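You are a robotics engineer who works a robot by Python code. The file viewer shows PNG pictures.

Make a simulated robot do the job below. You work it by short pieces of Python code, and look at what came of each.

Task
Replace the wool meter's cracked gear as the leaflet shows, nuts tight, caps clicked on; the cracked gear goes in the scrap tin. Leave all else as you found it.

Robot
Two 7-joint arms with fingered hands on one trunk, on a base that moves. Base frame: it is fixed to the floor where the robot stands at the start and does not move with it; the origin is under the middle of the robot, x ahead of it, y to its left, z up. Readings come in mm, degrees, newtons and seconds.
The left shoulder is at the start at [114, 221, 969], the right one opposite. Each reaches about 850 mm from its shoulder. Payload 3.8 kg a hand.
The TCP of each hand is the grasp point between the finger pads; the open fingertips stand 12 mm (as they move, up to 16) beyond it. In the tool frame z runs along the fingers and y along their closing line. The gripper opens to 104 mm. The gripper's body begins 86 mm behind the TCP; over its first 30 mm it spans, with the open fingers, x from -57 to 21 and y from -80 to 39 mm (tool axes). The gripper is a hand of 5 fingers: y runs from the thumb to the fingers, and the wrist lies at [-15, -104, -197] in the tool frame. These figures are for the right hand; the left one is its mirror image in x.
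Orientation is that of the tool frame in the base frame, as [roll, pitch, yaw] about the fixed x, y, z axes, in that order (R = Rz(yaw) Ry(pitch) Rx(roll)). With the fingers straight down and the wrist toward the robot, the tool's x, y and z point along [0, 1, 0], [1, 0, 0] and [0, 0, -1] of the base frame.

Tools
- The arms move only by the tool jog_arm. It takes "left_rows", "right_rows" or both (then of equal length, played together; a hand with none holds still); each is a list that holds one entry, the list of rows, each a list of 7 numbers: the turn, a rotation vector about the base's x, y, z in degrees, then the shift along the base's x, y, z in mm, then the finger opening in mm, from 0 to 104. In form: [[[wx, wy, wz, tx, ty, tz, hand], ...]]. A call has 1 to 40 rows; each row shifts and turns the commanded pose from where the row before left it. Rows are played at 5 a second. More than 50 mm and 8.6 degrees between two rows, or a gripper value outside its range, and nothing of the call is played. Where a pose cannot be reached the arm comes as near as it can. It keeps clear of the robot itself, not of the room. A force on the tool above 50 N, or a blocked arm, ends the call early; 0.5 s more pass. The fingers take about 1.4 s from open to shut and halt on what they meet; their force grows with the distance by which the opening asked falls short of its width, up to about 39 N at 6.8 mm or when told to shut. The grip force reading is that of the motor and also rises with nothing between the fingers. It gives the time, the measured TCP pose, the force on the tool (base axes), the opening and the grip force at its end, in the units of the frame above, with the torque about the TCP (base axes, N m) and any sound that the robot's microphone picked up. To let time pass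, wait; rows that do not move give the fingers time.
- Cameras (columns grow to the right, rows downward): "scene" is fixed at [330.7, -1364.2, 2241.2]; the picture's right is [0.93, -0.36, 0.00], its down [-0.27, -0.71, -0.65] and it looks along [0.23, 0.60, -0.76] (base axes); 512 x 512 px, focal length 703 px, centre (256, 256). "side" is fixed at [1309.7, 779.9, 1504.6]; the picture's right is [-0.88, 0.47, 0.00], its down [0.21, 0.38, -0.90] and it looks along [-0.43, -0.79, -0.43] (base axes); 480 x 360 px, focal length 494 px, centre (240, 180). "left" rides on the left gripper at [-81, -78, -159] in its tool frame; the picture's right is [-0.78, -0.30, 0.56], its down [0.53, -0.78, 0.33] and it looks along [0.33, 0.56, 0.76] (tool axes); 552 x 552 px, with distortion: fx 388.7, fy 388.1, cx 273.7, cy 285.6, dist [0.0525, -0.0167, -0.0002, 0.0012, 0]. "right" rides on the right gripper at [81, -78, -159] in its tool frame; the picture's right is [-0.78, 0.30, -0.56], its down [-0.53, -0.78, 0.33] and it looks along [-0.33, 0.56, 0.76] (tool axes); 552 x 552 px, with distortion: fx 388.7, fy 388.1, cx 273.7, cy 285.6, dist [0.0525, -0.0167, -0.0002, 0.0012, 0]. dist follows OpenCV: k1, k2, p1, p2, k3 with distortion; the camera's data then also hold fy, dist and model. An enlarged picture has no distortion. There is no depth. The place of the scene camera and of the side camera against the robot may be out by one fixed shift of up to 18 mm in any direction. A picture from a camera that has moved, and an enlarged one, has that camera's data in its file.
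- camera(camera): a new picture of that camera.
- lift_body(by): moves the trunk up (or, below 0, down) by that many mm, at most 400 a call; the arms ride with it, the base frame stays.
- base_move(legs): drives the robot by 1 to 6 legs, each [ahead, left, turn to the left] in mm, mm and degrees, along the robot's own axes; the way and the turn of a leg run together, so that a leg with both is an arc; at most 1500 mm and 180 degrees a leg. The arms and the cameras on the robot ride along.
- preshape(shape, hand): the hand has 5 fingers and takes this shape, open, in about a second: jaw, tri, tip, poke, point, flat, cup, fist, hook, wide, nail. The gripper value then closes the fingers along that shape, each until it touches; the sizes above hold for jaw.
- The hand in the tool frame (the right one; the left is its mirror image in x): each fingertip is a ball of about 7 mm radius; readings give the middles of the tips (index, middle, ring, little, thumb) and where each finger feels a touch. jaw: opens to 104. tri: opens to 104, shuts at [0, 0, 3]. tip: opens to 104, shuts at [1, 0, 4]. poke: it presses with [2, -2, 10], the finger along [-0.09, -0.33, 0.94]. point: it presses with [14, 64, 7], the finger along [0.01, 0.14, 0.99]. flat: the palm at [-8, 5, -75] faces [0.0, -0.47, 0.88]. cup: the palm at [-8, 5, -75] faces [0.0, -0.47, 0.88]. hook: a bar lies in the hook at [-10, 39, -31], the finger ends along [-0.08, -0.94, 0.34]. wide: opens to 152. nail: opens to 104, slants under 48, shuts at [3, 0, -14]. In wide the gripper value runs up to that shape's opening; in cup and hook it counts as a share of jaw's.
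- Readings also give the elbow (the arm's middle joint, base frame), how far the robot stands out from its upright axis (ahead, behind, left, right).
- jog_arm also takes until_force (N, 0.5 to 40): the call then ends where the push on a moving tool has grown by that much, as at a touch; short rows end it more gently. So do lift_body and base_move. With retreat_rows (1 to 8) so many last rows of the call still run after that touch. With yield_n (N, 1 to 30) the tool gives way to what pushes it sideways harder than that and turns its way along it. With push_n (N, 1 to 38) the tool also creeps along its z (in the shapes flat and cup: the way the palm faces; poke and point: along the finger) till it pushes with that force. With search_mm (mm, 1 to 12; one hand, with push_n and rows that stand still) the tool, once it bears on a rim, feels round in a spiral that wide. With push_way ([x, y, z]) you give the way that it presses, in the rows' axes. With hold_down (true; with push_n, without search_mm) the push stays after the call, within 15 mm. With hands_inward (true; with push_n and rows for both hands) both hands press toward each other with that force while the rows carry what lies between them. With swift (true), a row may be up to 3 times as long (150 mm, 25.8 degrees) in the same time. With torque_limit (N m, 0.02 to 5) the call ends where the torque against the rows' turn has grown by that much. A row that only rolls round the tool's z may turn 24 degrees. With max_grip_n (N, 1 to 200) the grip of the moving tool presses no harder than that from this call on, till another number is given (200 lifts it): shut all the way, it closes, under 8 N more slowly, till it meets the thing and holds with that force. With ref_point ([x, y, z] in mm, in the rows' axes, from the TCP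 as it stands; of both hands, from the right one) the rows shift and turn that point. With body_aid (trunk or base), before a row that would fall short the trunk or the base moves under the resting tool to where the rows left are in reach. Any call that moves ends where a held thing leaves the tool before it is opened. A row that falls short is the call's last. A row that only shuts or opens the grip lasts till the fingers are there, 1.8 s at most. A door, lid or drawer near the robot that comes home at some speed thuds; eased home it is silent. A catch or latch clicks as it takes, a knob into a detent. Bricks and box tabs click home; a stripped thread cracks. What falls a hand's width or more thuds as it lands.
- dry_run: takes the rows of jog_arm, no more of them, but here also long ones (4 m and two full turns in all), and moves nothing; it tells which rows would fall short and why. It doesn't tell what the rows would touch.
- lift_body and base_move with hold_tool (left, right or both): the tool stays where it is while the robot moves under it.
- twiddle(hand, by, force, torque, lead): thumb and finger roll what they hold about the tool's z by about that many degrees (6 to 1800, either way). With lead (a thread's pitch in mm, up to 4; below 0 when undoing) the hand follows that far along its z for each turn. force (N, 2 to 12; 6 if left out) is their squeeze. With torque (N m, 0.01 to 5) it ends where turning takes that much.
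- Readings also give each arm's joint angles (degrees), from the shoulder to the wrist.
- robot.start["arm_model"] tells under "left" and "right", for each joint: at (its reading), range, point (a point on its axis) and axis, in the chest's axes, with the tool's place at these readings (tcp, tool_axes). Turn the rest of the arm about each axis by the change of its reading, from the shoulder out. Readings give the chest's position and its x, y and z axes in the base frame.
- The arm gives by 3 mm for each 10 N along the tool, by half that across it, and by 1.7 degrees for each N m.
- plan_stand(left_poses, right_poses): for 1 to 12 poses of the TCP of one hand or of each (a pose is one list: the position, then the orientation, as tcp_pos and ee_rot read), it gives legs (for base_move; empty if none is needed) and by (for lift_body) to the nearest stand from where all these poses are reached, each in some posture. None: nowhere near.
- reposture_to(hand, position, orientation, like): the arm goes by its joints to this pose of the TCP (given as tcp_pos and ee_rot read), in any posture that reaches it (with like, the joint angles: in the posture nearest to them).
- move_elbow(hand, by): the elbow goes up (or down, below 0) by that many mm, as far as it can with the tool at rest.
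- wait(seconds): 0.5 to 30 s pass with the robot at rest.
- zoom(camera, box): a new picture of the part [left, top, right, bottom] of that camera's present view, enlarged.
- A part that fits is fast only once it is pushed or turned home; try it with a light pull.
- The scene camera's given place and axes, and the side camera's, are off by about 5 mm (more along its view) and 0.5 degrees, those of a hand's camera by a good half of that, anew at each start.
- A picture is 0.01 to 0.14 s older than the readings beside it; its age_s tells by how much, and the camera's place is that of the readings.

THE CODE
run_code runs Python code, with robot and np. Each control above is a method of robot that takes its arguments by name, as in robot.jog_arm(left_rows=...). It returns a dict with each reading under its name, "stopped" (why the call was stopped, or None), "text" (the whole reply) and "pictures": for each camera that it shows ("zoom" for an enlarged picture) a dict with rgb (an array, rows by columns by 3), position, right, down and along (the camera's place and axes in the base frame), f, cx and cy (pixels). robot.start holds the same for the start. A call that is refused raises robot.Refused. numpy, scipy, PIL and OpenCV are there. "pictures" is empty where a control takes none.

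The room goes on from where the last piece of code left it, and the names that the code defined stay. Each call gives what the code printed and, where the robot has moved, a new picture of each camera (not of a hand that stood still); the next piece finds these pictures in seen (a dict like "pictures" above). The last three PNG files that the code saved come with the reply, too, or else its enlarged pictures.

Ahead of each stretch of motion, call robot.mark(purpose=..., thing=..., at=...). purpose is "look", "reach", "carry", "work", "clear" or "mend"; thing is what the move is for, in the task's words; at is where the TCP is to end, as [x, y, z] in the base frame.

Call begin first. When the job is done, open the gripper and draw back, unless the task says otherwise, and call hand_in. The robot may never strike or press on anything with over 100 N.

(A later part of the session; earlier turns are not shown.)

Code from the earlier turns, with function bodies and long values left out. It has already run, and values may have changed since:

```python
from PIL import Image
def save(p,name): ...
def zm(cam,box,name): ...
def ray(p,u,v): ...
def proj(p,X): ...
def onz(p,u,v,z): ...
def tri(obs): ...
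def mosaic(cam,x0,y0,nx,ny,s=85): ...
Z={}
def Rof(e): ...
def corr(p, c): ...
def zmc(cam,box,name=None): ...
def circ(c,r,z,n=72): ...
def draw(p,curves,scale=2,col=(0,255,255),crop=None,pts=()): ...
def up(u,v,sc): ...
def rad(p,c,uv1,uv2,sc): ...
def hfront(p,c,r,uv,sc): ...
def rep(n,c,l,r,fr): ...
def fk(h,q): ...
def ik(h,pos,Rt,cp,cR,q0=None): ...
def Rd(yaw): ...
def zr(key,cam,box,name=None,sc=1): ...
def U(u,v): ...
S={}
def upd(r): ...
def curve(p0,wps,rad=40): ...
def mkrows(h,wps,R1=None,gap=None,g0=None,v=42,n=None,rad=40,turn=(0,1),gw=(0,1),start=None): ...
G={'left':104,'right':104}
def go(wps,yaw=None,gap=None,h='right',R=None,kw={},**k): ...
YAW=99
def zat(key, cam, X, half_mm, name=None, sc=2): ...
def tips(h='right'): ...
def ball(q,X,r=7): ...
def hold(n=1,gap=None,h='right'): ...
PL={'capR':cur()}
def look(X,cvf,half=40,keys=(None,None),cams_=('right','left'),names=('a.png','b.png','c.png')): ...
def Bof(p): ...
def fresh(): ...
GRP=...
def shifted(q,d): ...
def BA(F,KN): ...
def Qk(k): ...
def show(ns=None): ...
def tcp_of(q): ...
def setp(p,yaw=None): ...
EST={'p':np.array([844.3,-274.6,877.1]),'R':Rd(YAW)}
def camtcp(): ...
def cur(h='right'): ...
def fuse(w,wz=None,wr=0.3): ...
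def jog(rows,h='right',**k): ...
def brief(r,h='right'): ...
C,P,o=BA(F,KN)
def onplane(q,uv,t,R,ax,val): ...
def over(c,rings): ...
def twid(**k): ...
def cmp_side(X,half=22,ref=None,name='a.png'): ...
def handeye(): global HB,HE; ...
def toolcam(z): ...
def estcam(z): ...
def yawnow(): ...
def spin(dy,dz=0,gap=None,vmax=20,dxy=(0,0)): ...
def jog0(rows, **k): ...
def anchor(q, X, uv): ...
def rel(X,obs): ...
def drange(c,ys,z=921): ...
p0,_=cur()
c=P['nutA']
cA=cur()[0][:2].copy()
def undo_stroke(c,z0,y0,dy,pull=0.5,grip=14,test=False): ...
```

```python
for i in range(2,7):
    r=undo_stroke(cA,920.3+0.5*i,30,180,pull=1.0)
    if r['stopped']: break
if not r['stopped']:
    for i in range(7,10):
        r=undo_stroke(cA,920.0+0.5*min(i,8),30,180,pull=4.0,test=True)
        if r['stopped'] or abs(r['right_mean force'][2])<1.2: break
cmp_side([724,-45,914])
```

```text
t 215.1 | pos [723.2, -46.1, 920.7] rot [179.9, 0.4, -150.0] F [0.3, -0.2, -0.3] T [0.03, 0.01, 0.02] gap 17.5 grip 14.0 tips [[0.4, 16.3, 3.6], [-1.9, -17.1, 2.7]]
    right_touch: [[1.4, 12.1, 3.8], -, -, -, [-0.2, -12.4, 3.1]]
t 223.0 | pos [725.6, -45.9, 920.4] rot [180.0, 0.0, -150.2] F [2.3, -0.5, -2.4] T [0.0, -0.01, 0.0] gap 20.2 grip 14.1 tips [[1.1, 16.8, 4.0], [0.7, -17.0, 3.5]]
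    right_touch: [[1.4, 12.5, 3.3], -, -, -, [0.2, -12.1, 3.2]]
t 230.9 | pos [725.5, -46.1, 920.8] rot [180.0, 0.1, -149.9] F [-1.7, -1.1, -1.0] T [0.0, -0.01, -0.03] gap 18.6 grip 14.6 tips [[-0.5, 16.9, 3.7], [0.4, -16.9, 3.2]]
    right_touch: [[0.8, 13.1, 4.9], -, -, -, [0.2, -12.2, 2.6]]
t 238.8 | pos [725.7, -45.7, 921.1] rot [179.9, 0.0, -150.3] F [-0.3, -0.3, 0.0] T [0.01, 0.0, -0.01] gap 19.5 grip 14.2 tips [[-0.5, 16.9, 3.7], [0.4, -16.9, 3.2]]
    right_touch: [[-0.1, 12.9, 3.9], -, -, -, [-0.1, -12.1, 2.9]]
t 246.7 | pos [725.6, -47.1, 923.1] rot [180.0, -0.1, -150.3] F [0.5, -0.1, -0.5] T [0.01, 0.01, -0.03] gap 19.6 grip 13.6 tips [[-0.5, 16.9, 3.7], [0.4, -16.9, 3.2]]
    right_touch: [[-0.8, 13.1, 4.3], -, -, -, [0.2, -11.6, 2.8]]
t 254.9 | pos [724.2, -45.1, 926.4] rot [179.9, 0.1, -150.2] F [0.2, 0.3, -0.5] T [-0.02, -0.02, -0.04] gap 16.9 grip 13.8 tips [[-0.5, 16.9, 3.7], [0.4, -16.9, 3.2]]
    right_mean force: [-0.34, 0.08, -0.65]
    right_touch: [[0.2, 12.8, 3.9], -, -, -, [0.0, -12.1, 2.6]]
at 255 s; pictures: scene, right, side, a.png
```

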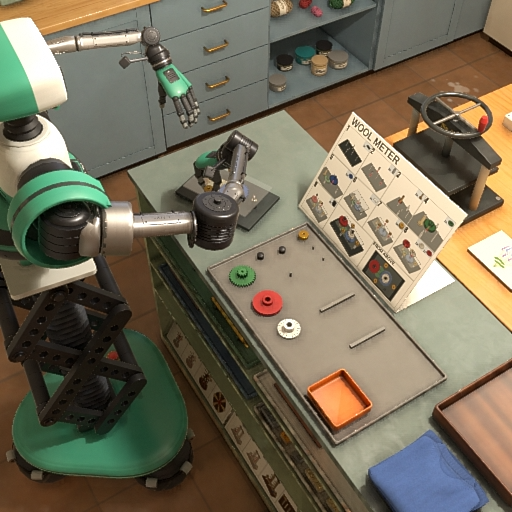

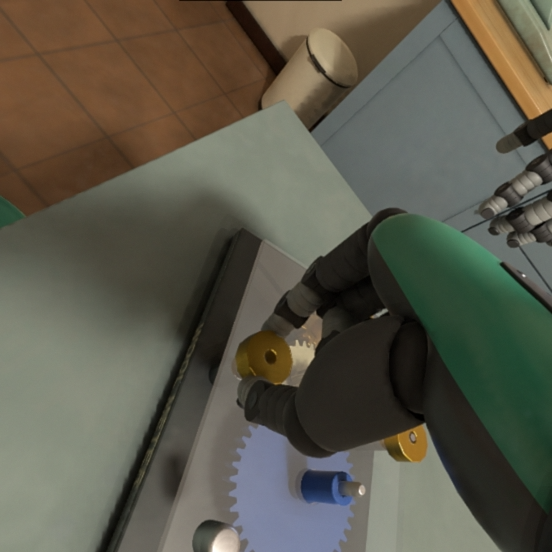

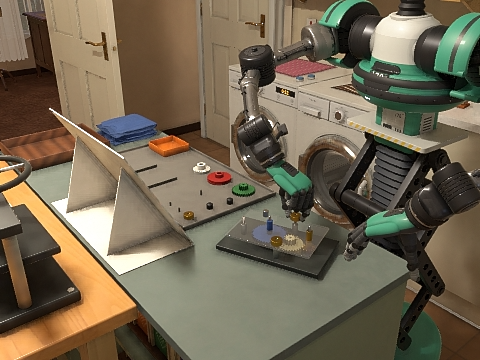

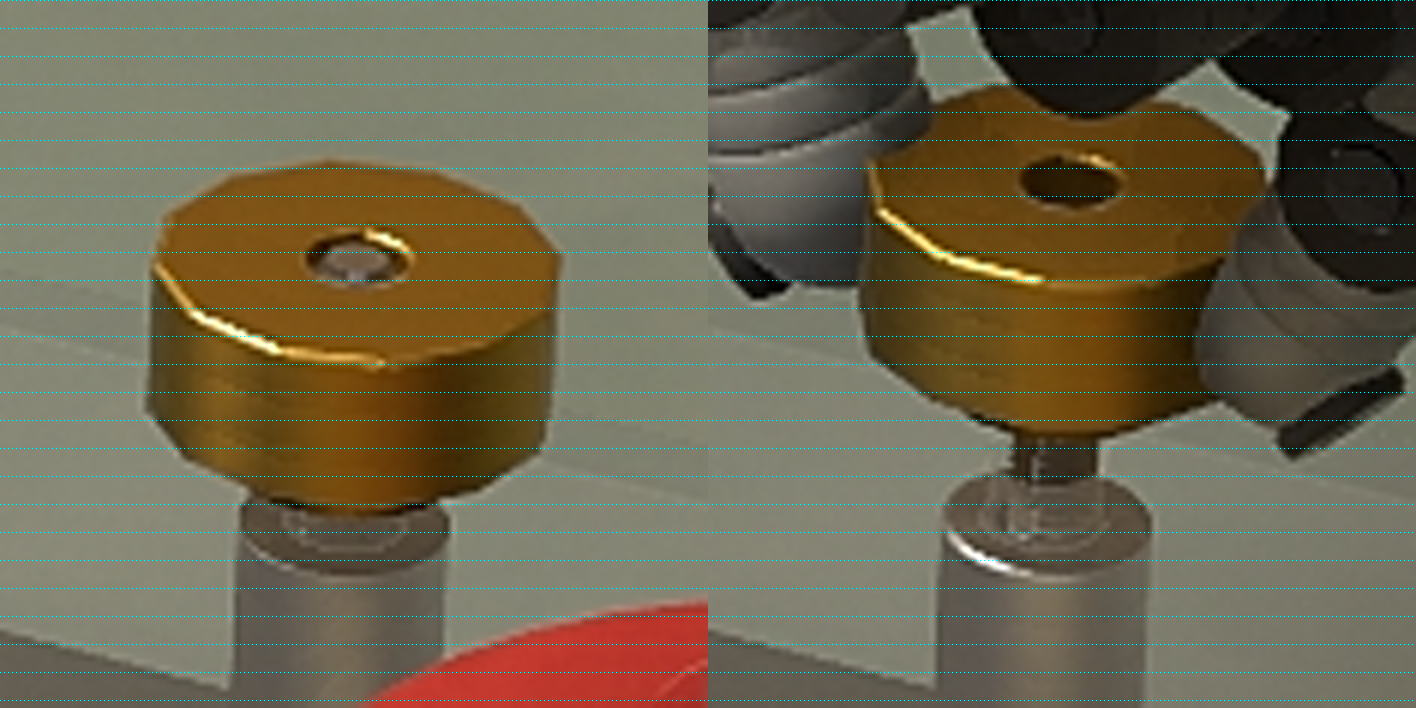

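```python
robot.mark(purpose='carry',thing='second nut',at=[921.7,-294.2,880])
r=jog([[0,0,0,0,0,z,0] for z in (2,4,5,6)],until_force=6)
p0,_=cur();c=P['peg2']
if not r['stopped']:
    r=go([[p0[0],p0[1],985],[c[0]+0.3,c[1]-0.5,950],[c[0]+0.3,c[1]-0.5,898]],YAW,rad=30,turn=(0.05,0.9))
    qq=look([c[0],c[1],885],over(c,[(2.5,877),(13.3,899)]),35,cams_=('right','left','side'))
```

```text
t 256.9 | pos [725.9, -44.7, 943.2] rot [179.9, 0.0, -150.4] F [0.6, 0.7, -1.1] T [-0.01, 0.0, 0.03] gap 16.9 grip 14.5 tips [[0.7, 17.1, 3.1], [0.7, -17.0, 3.2]]
    right_touch: [[1.3, 11.9, 3.6], -, -, -, [0.0, -13.5, 3.4]]
   est [724.83 -45.85 944.08] meas [725.35 -46.23 942.83] rot [ 179.97    0.   -150.12]
t 261.2 | pos [923.5, -296.4, 896.8] rot [179.9, 0.3, 98.8] F [-0.6, -0.5, -1.1] T [-0.01, -0.02, 0.0] gap 17.1 grip 14.0 tips [[1.2, 16.1, 4.1], [1.8, -18.4, 3.3]]
    right_touch: [[0.8, 11.8, 3.1], -, -, -, [0.9, -13.2, 3.5]]
   est [ 922.1  -294.87  897.66] meas [ 923.27 -295.52  896.64] rot [179.97   0.09  98.94]
at 261 s; pictures: scene, right, side, a.png, b.png, c.png
```

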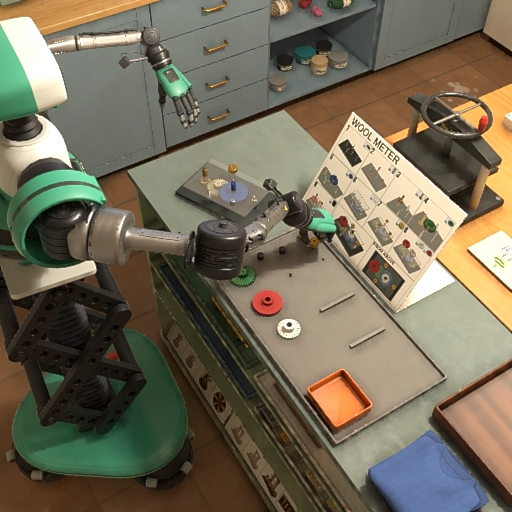

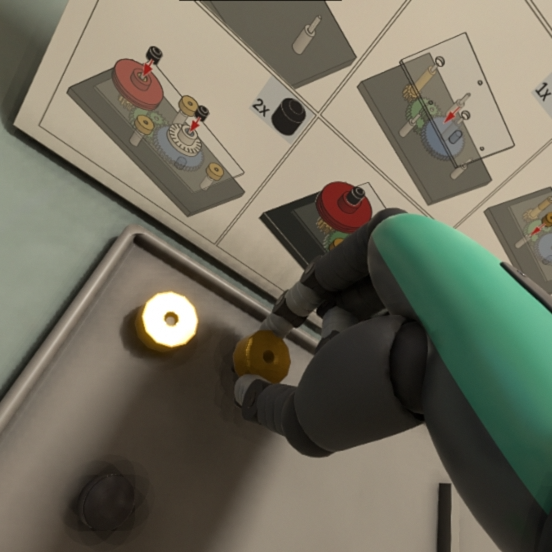

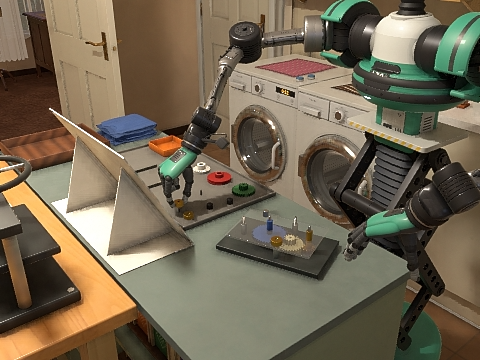

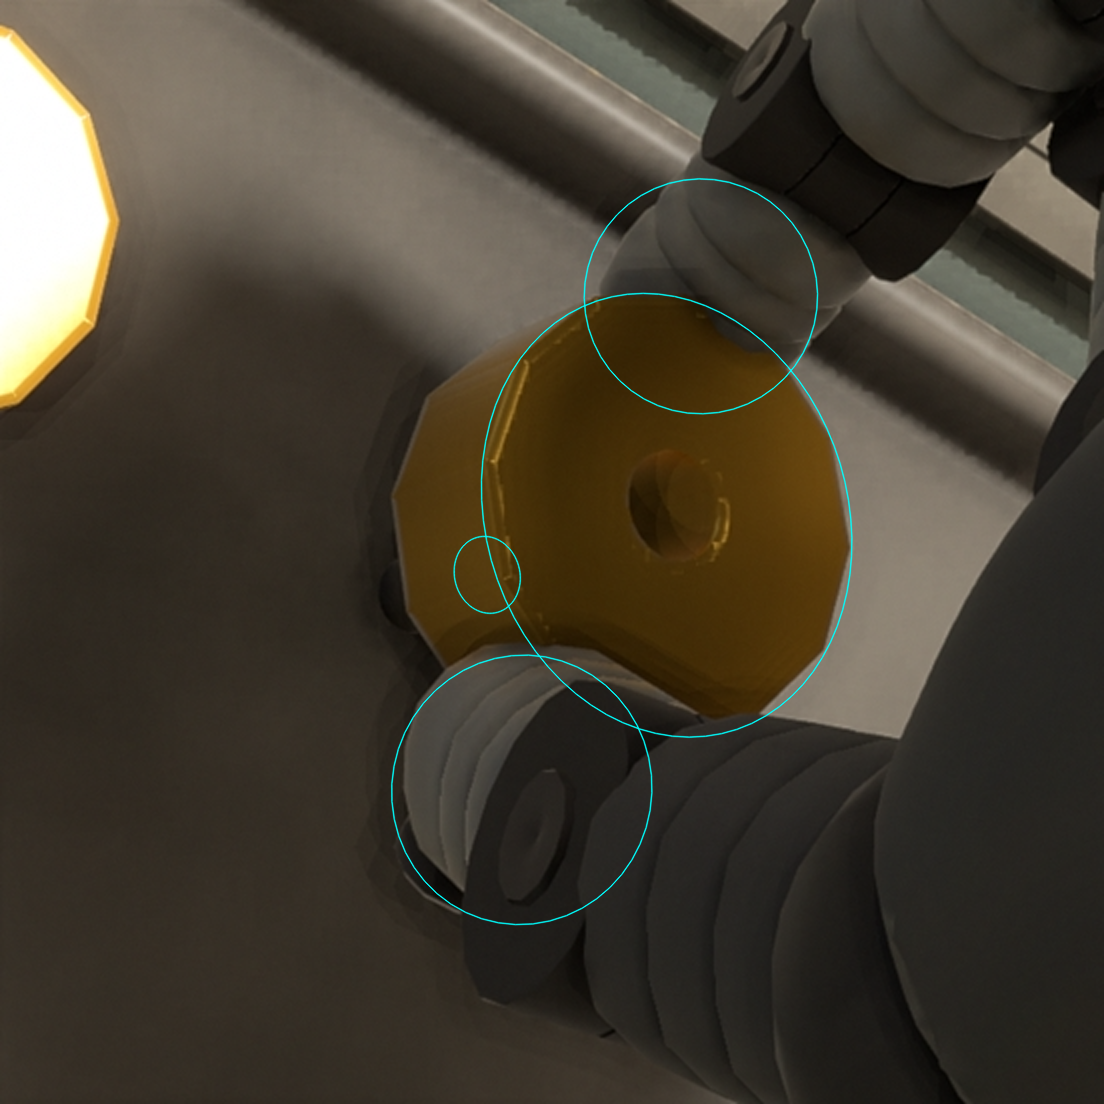

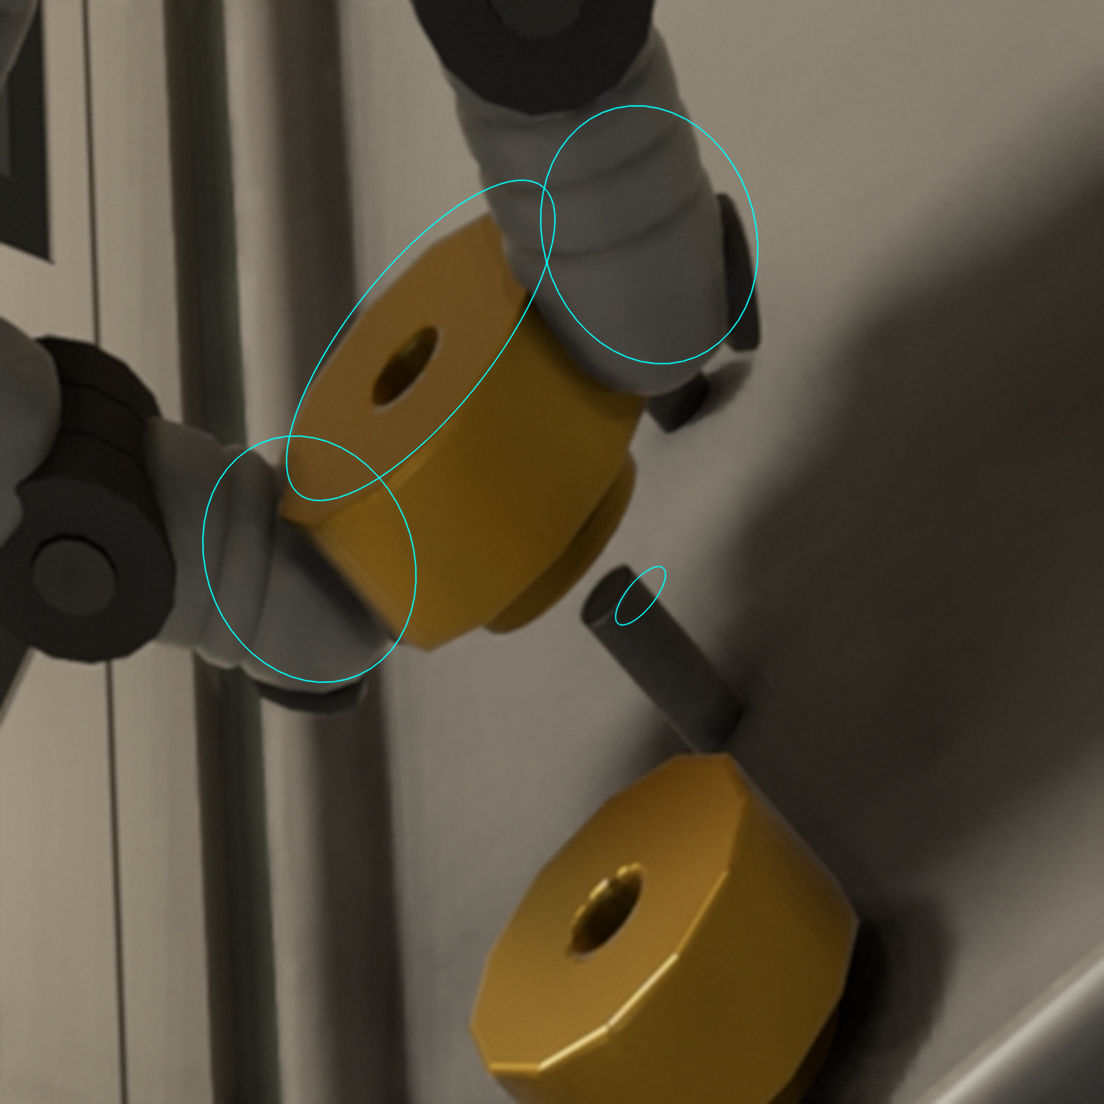

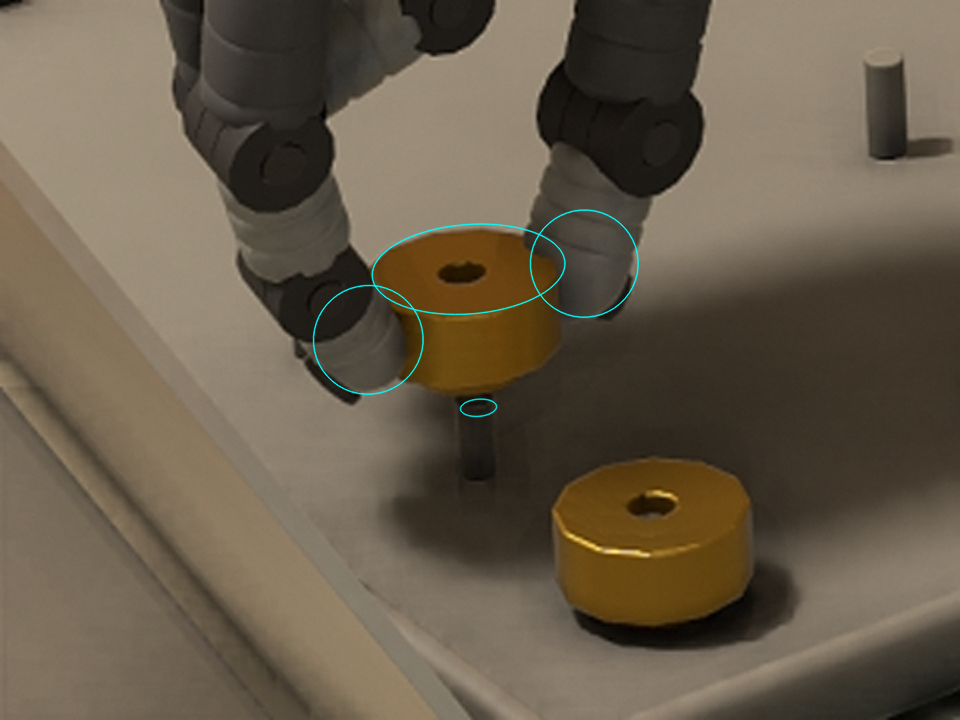

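```python
d=rel(P['peg2'],[(qq[1],(607,594),(405,366)),(qq[2],(476,404),(462,272))])
print('in tool',onz(toolcam(Z['tright']),*U(674,505),-0.8))
def lower(dx,dy,steps,f=3,first=-2):
    p,_=cur();r=jog([[0,0,0,float(dx),float(dy),first,G['right']]]+[[0,0,0,0,0,-s_,G['right']] for s_ in steps],until_force=f) 
    EST['p'][:2]=0.75*(p[:2]+[dx,dy])+0.25*EST['p'][:2];return r
if np.hypot(*d[:2])<2.5: r=lower(-d[0]*0.9,-d[1]*0.9,[2]*6+[1.2]*6)
qq=look([921,-294,875],over(P['peg2'],[(2.5,877),(13.3,881)]),35,cams_=('side',))
```

```text
held - target [ 0.41 -0.75 20.09] res [0.51 0.51]
in tool [ 0.63 -0.36 -0.8 ]
t 262.8 | pos [921.2, -294.0, 891.4] rot [179.9, 0.3, 98.8] F [0.4, -0.1, 0.5] T [0.01, -0.02, 0.02] gap 17.5 grip 14.1 tips [[1.2, 16.1, 4.1], [1.8, -18.4, 3.3]]
    right_touch: [[0.9, 12.1, 4.0], -, -, -, [0.0, -12.6, 2.8]]
    stopped in row 5 (right hand): the force on the tool changed by as much as was asked; the commanded pose now lies on the row's line, as far along as the tool got
   est [ 921.22 -293.36  891.27] meas [ 921.22 -293.36  891.27] rot [179.95   0.15  98.9 ]
at 263 s; pictures: scene, right, side, a.png
```

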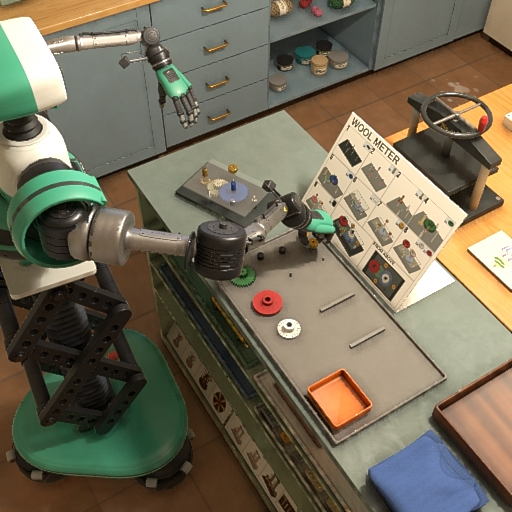

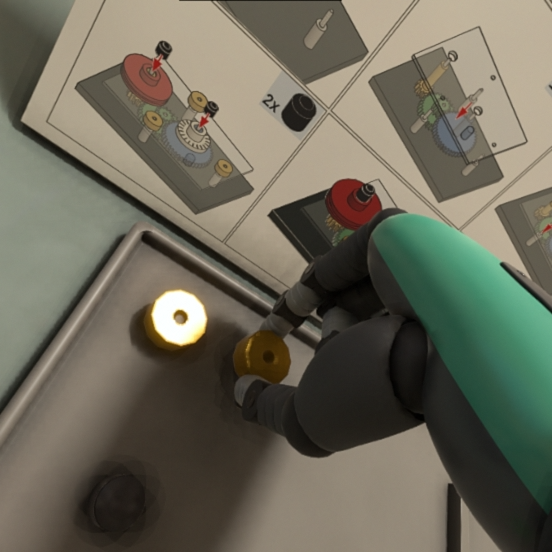

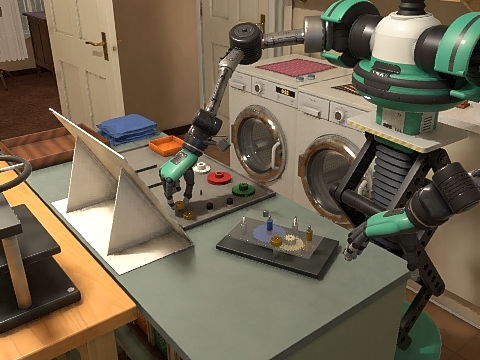

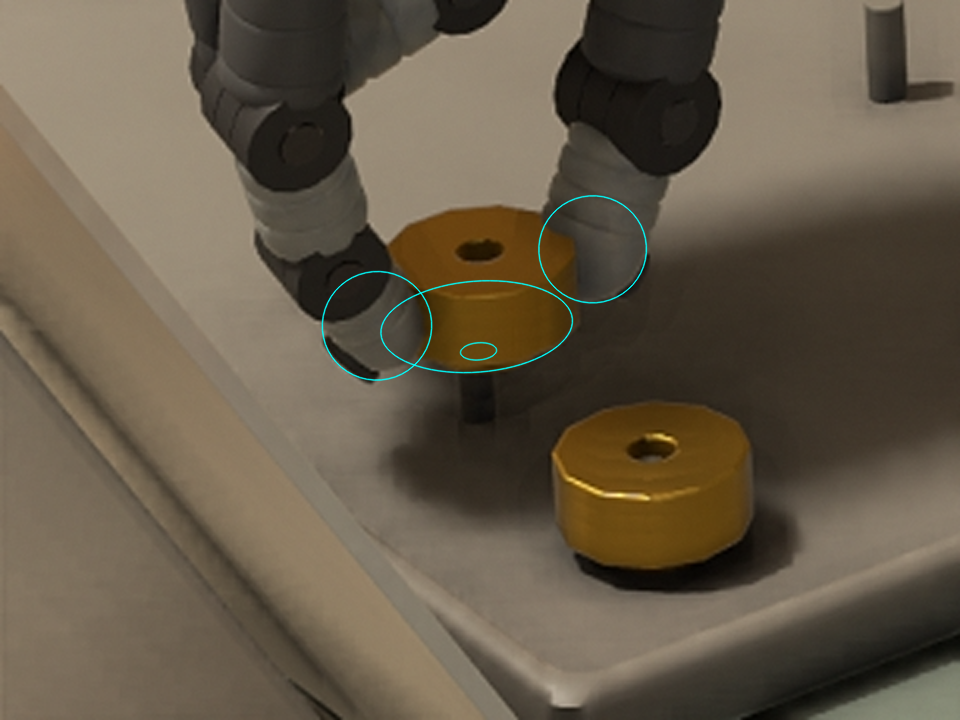

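```python
qq=look([921,-294,882],[circ(P['peg2'],2.5,865.5),circ(P['peg2'],2.5,877),circ(P['peg2'],3.3,892.7),circ(P['peg1'],3.3,881)],22,cams_=('left','side'))
q=zat('t','right',[917,-275,882],45);Image.fromarray(draw(q,[circ(P['peg2'],3.3,892.7),circ(P['peg1'],3.3,881)],2)).save('c.png');qr=q
```

```text
at 263 s; pictures: a.png, b.png, c.png
```

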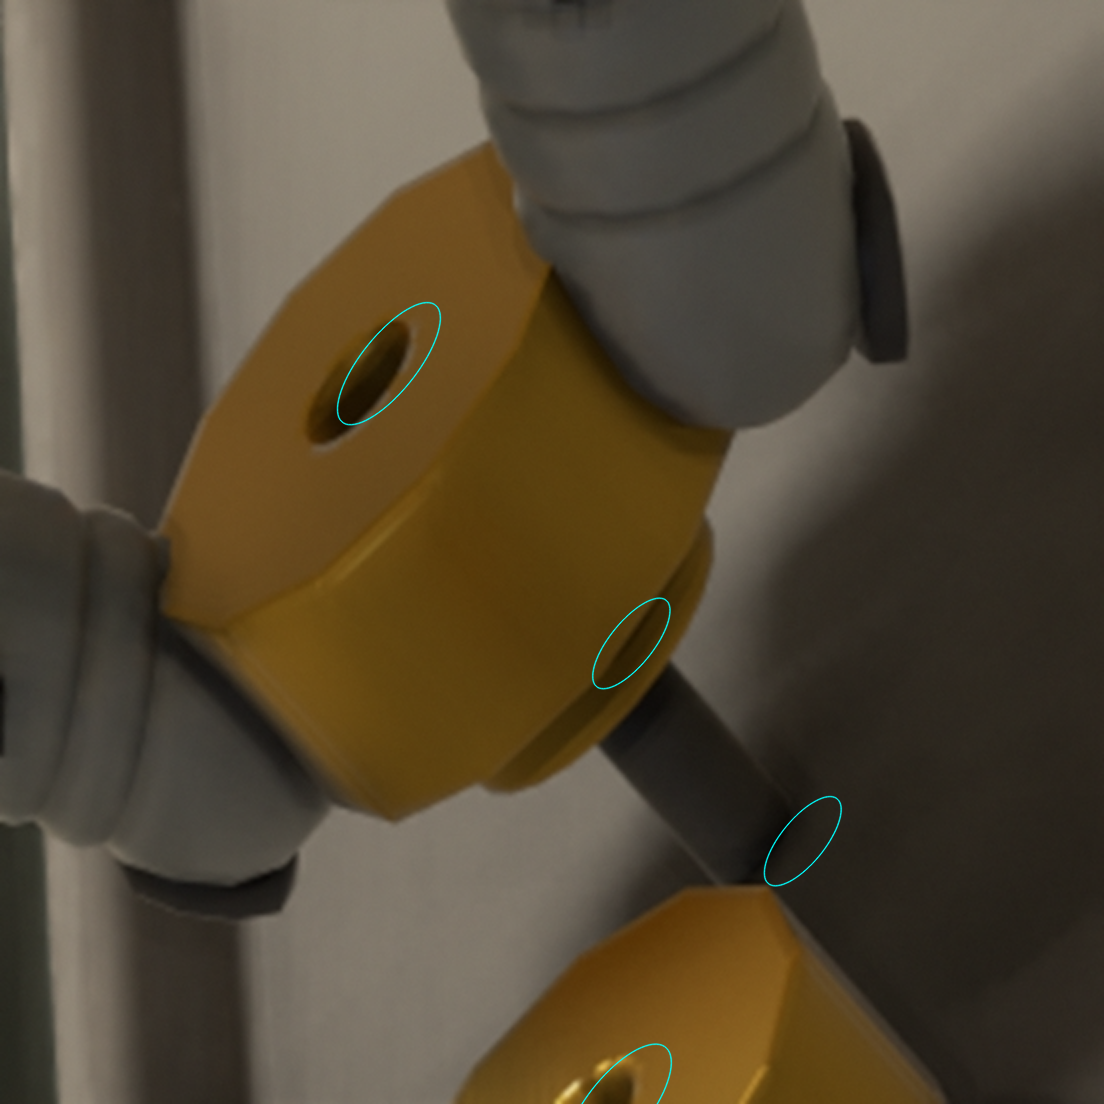

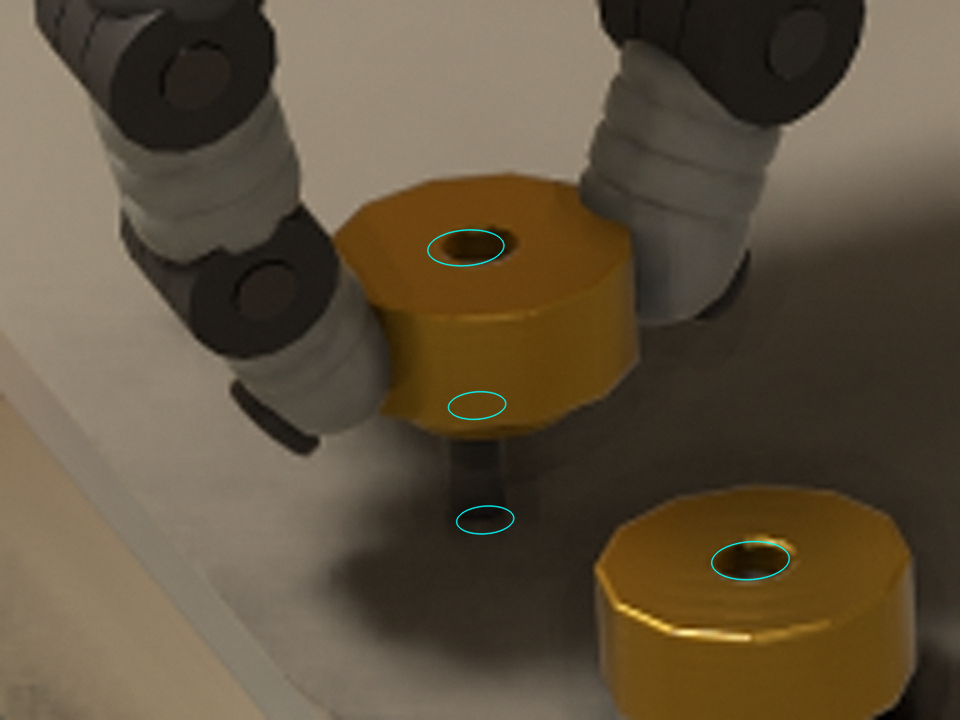

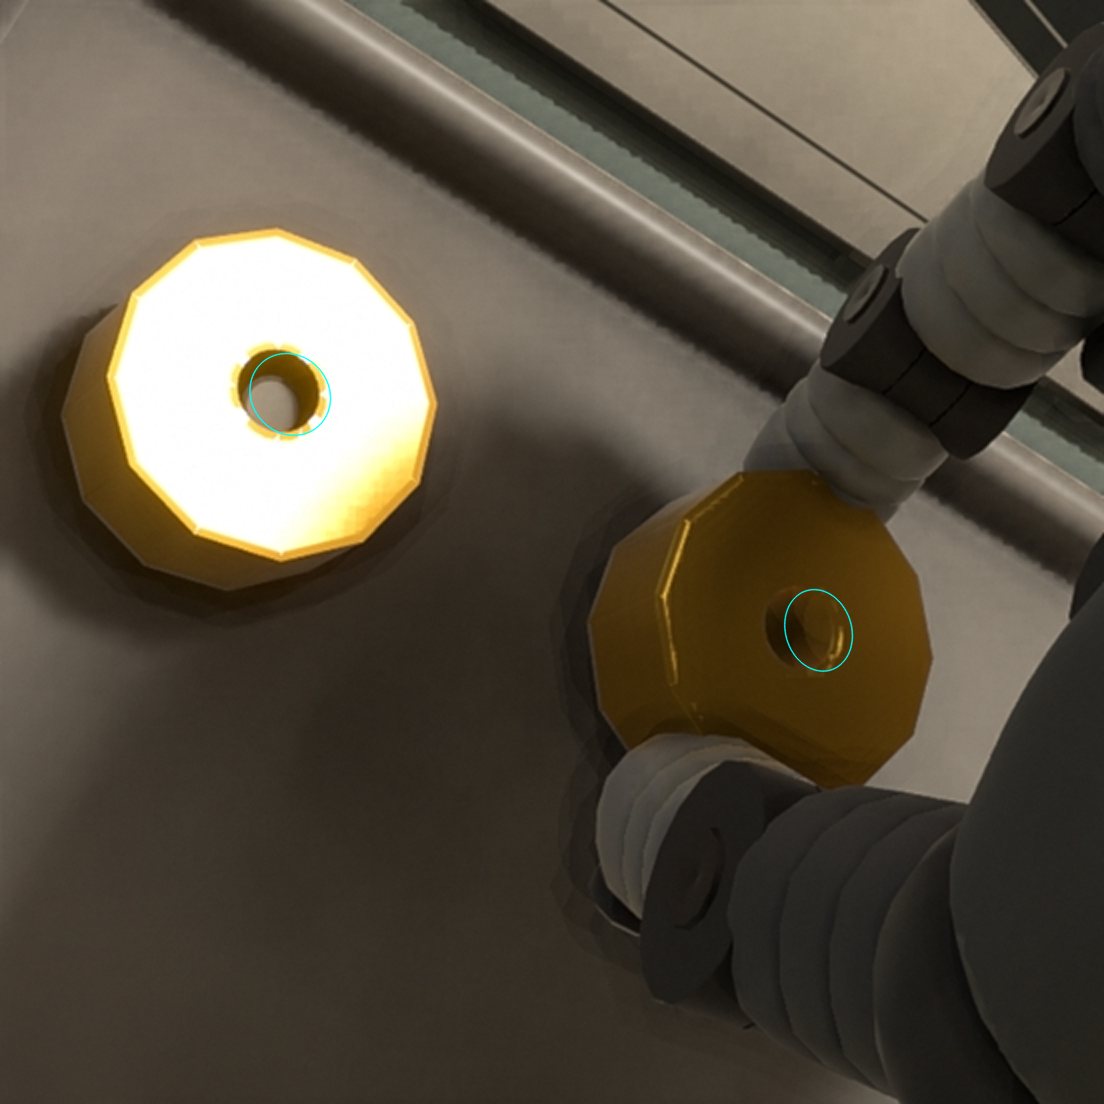

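```python
r=jog([[0,0,0,0.35,-0.7,0,0]]*2+[[0,0,0,0,0,0,0]]+[[0,0,0,0,0,-1,0]]*2+[[0,0,0,0,0,-2,0]]*4+[[0,0,0,0,0,-1,0]]*4,until_force=3)
qq=look([921,-294,878],[circ(P['peg2'],2.5,865.5),circ(P['peg2'],3.3,881),circ(P['peg1'],3.3,881)],22,cams_=('side',))
```

```text
t 266.2 | pos [922.2, -294.9, 878.6] rot [-179.7, 0.0, 98.7] F [0.3, -0.7, 1.5] T [-0.03, 0.0, -0.01] gap 17.3 grip 14.3 tips [[1.2, 16.1, 4.1], [1.6, -17.7, 2.9]]
    right_touch: [[1.0, 12.3, 4.7], -, -, -, [0.9, -13.1, 3.4]]
    stopped in row 13 (right hand): the force on the tool changed by as much as was asked; the commanded pose now lies on the row's line, as far along as the tool got
   est [ 922.4  -294.62  878.98] meas [ 922.4  -294.62  878.98] rot [-179.95    0.11   98.84]
at 266 s; pictures: scene, right, side, a.png
```

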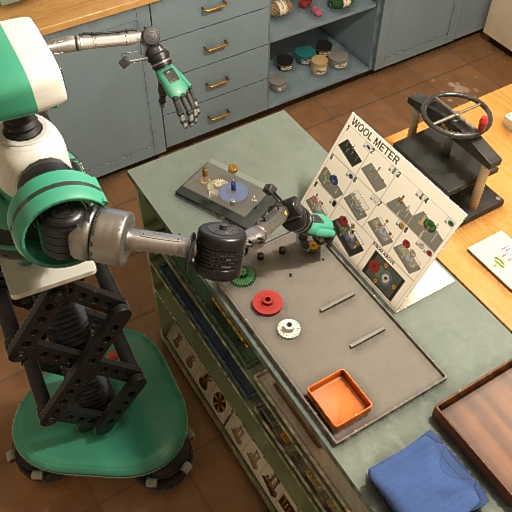

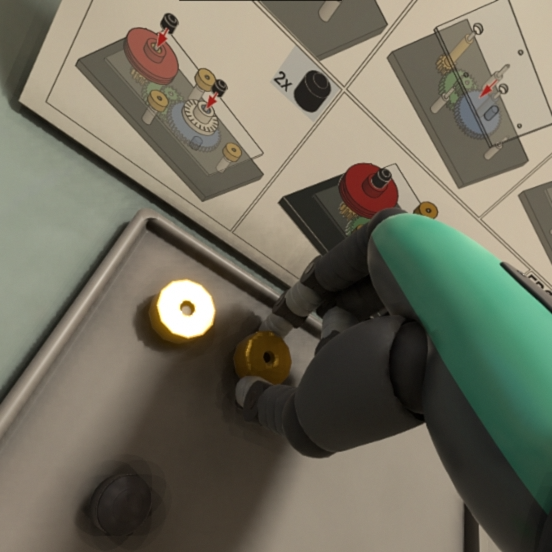

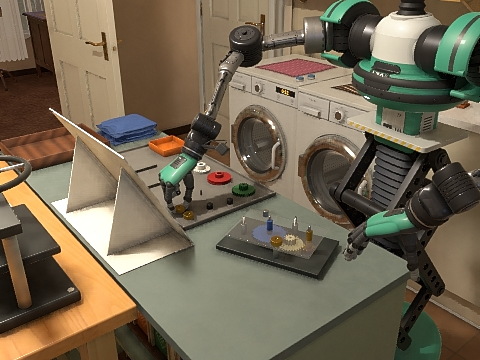

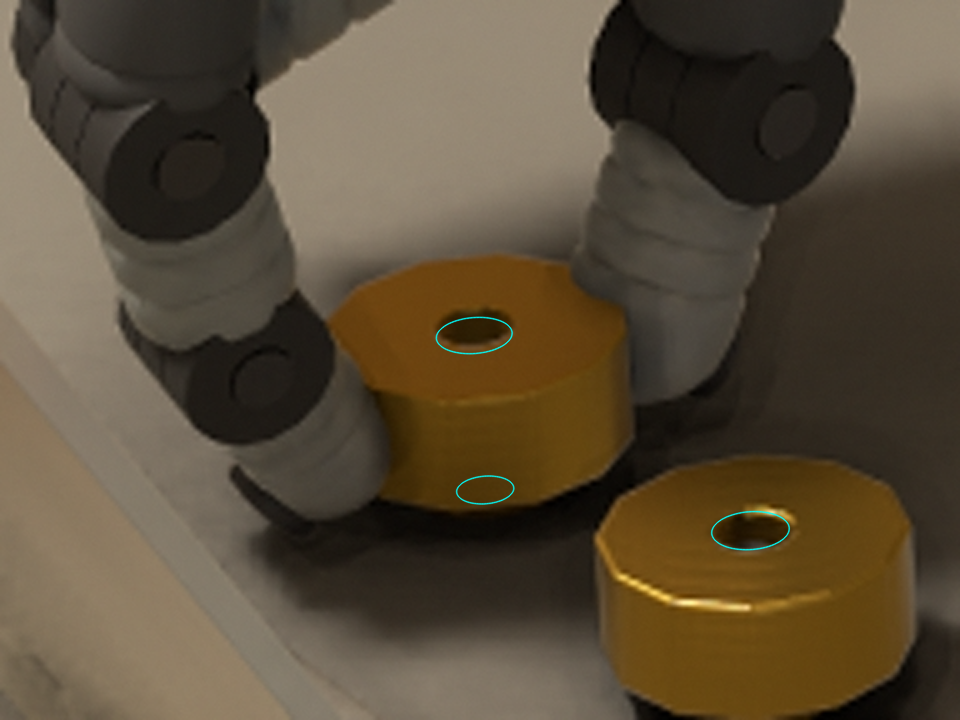

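```python
EST['p']=np.array([922.2,-294.7,879.2]);EST['R']=Rd(98.85);PL['nutA']=cur()
robot.mark(purpose='reach',thing='far nut',at=[815.9,15.4,920.5])
p0,_=cur();c=P['nutB']
r=jog(hold(1,34)+mkrows('right',[[p0[0],p0[1],945],[c[0],c[1],985],[c[0],c[1],938]],Rd(66),37,g0=34,rad=35,turn=(0.15,0.95))+hold(1,37))
print(S['right_joint angles'])
qq=look([c[0],c[1],925],over(c,[(2,921.6),(13.3,921.6)]),35,cams_=('right','side'))
print('expected',proj(toolcam(Z['tright']),[0,0,cur()[0][2]-921.6])*2)
drange(c,[(58,195),(62,200)])
```

```text
t 270.1 | pos [816.7, 15.6, 938.6] rot [-179.7, 0.0, 65.9] F [-0.1, -0.1, 0.2] T [0.0, 0.0, -0.02] gap 36.6 grip 0.0 tips [[0.5, 25.1, 4.6], [-0.1, -25.4, 3.0]]
   est [815.92  15.84 938.1 ] meas [816.74  16.44 938.38] rot [-179.91   -0.     65.97]
[77.3, -15.6, -94.2, 51.4, 42.3, -87.3, 101.0]
expected [[512.67 552.6 ]]
[816.  16.] 58 195 ['every row is in reach']
[816.  16.] 62 200 ['every row is in reach']
at 270 s; pictures: scene, right, side, a.png, b.png
```

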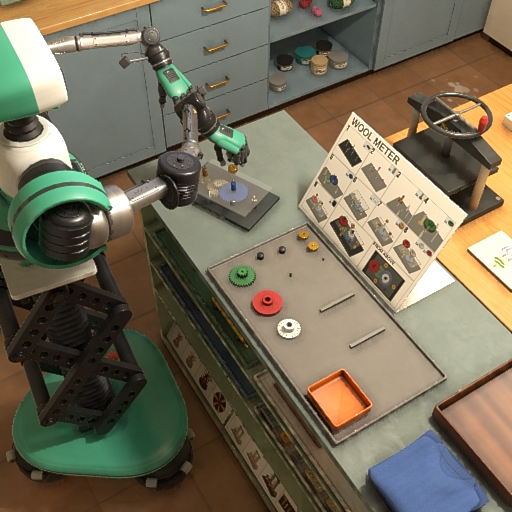

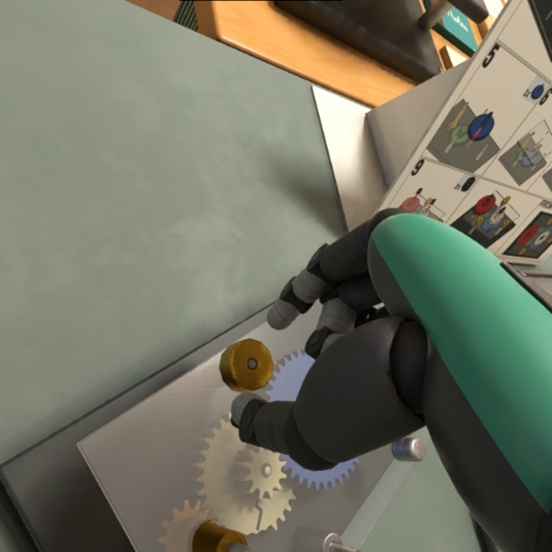

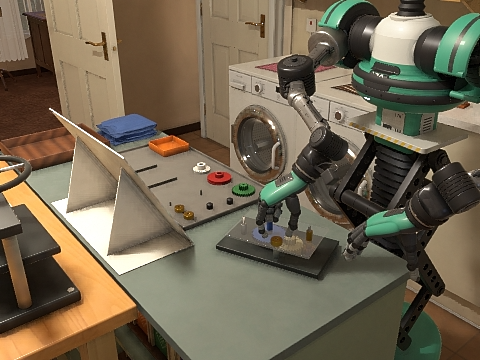

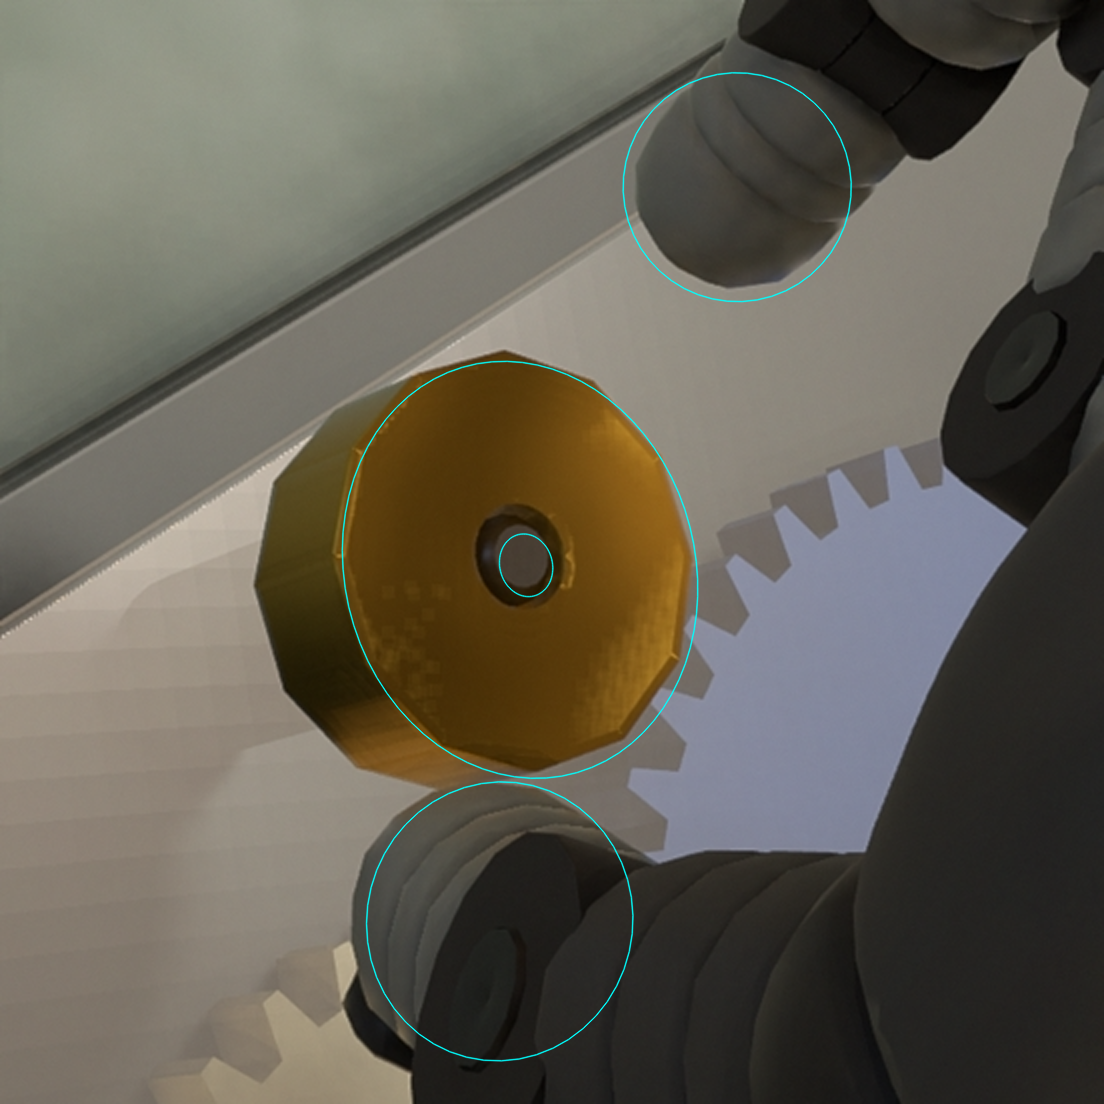

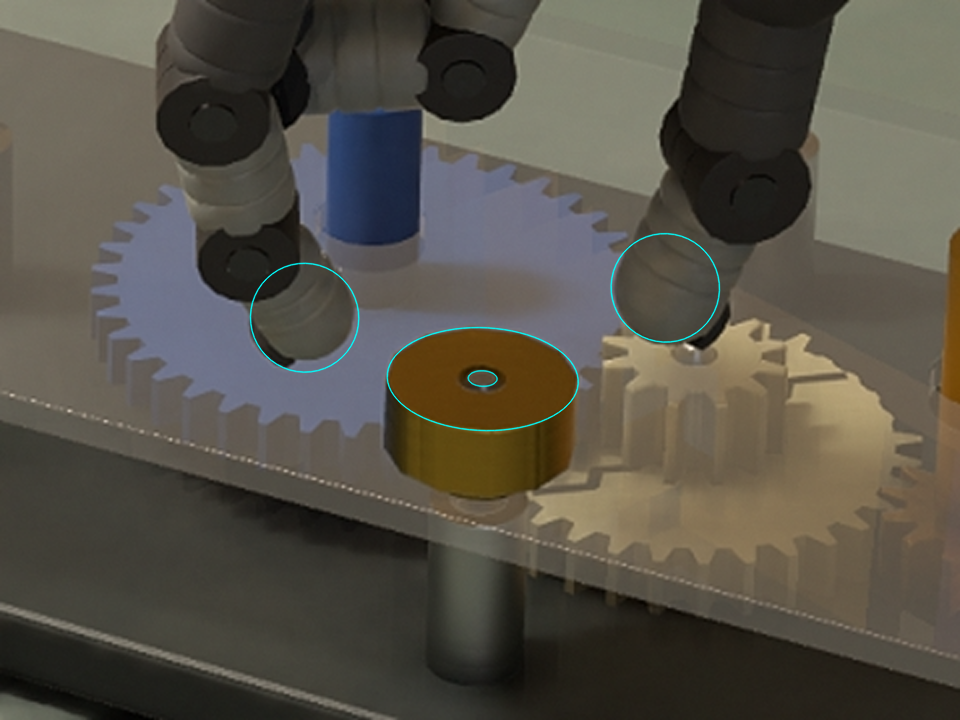

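```python
cB=np.array([815.7,15.4])
robot.mark(purpose='work',thing='far nut',at=[815.7,15.4,927])
r=jog0(mkrows('right',[[cB[0],cB[1],920.0]],Rd(63),34,v=9)+hold(1,0)+spin(130,0.4,0,13),max_grip_n=14)
for i in range(1,13):
    if r['stopped']: break
    test=i>=6
    r=undo_stroke(cB,920.0+0.36*min(i,11),63,130,pull=3.5 if test else 0.6,test=test)
    if test and abs(r['right_mean force'][2])<1.2: break
print('strokes',i+1)
cmp_side([815.6,15.6,914])
```

```text
t 275.0 | pos [816.1, 15.1, 920.7] rot [179.7, 0.2, -166.9] F [3.9, 0.0, 1.6] T [0.01, 0.01, -0.05] gap 19.8 grip 13.8 tips [[0.5, 16.6, 3.8], [-1.9, -17.5, 2.6]]
    right_touch: [[-0.1, 13.2, 4.2], -, -, -, [-1.5, -12.5, 2.7]]
t 282.1 | pos [816.2, 15.0, 920.4] rot [179.8, 0.2, -167.3] F [3.8, 2.0, 0.0] T [0.03, 0.05, -0.04] gap 20.9 grip 13.8 tips [[0.5, 16.6, 3.8], [-1.3, -17.2, 1.7]]
    right_touch: [[0.2, 13.2, 4.3], -, -, -, [-0.9, -11.5, 2.1]]
t 288.4 | pos [816.0, 14.7, 921.6] rot [179.6, 0.0, -167.0] F [3.5, 1.6, 1.1] T [-0.01, 0.0, -0.02] gap 19.8 grip 13.7 tips [[0.5, 16.6, 3.8], [-1.1, -17.9, 2.8]]
    right_touch: [[0.8, 12.5, 4.1], -, -, -, [-1.1, -13.0, 3.5]]
t 295.1 | pos [815.8, 15.1, 922.2] rot [179.9, 0.4, -166.7] F [3.8, 3.3, -1.3] T [0.06, 0.0, -0.02] gap 19.1 grip 13.6 tips [[0.2, 16.0, 4.4], [0.5, -18.0, 2.4]]
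    right_touch: [[1.5, 11.7, 3.9], -, -, -, [-0.9, -13.2, 1.9]]
t 302.7 | pos [816.4, 14.8, 923.8] rot [179.6, 0.2, -167.1] F [4.5, 3.6, 0.0] T [0.05, 0.0, -0.03] gap 20.9 grip 13.8 tips [[2.0, 17.3, 4.3], [-0.9, -17.9, 2.2]]
    right_touch: [[1.1, 12.7, 4.3], -, -, -, [-1.4, -11.6, 3.2]]
t 309.9 | pos [816.0, 14.6, 924.3] rot [179.8, 0.4, -167.1] F [3.4, 3.2, 0.0] T [0.09, 0.02, 0.0] gap 18.9 grip 14.3 tips [[-0.1, 17.2, 3.7], [-1.3, -17.1, 2.7]]
    right_touch: [[0.0, 13.1, 3.7], -, -, -, [-1.6, -11.9, 3.0]]
t 316.7 | pos [816.6, 16.1, 925.6] rot [179.7, 0.1, -166.9] F [4.2, 1.1, -3.3] T [0.02, -0.01, 0.01] gap 18.4 grip 13.7 tips [[1.4, 17.2, 3.6], [0.1, -16.9, 2.8]]
    right_mean force: [3.39, 0.65, -3.27]
    right_touch: [[0.9, 13.0, 4.2], -, -, -, [-1.2, -10.8, 2.9]]
t 324.0 | pos [816.8, 15.3, 925.8] rot [179.9, 0.4, -166.8] F [3.6, 2.7, -5.0] T [0.02, -0.04, 0.0] gap 17.8 grip 14.2 tips [[1.4, 17.2, 3.6], [1.1, -16.5, 2.7]]
    right_mean force: [3.08, 1.71, -3.83]
    right_touch: [[1.7, 12.4, 4.3], -, -, -, [1.1, -12.3, 2.5]]
t 331.9 | pos [815.3, 15.6, 925.1] rot [179.8, 0.3, -167.0] F [2.8, 4.8, -4.4] T [0.01, -0.05, 0.0] gap 17.8 grip 13.8 tips [[0.4, 17.4, 5.0], [0.6, -18.1, 3.6]]
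    right_mean force: [3.55, 2.75, -4.44]
    right_touch: [[1.6, 13.0, 4.9], -, -, -, [0.2, -13.6, 2.8]]
t 339.1 | pos [816.0, 15.4, 927.2] rot [179.8, 0.0, -167.3] F [4.0, 2.1, -3.1] T [0.0, -0.02, -0.04] gap 21.3 grip 14.2 tips [[0.2, 18.1, 4.7], [-1.6, -17.5, 2.5]]
    right_mean force: [4.2, 0.83, -3.1]
    right_touch: [[1.6, 12.8, 3.7], -, -, -, [-1.5, -12.1, 3.3]]
t 346.7 | pos [816.2, 14.5, 929.3] rot [180.0, 0.0, -166.9] F [0.6, 1.5, -0.7] T [0.0, -0.04, 0.0] gap 18.4 grip 14.2 tips [[0.3, 17.0, 4.4], [0.8, -17.7, 4.0]]
    right_mean force: [1.89, 1.95, -0.15]
    right_touch: [[1.1, 12.9, 4.0], -, -, -, [-0.2, -13.1, 2.5]]
strokes 11
at 347 s; pictures: scene, right, side, a.png
```

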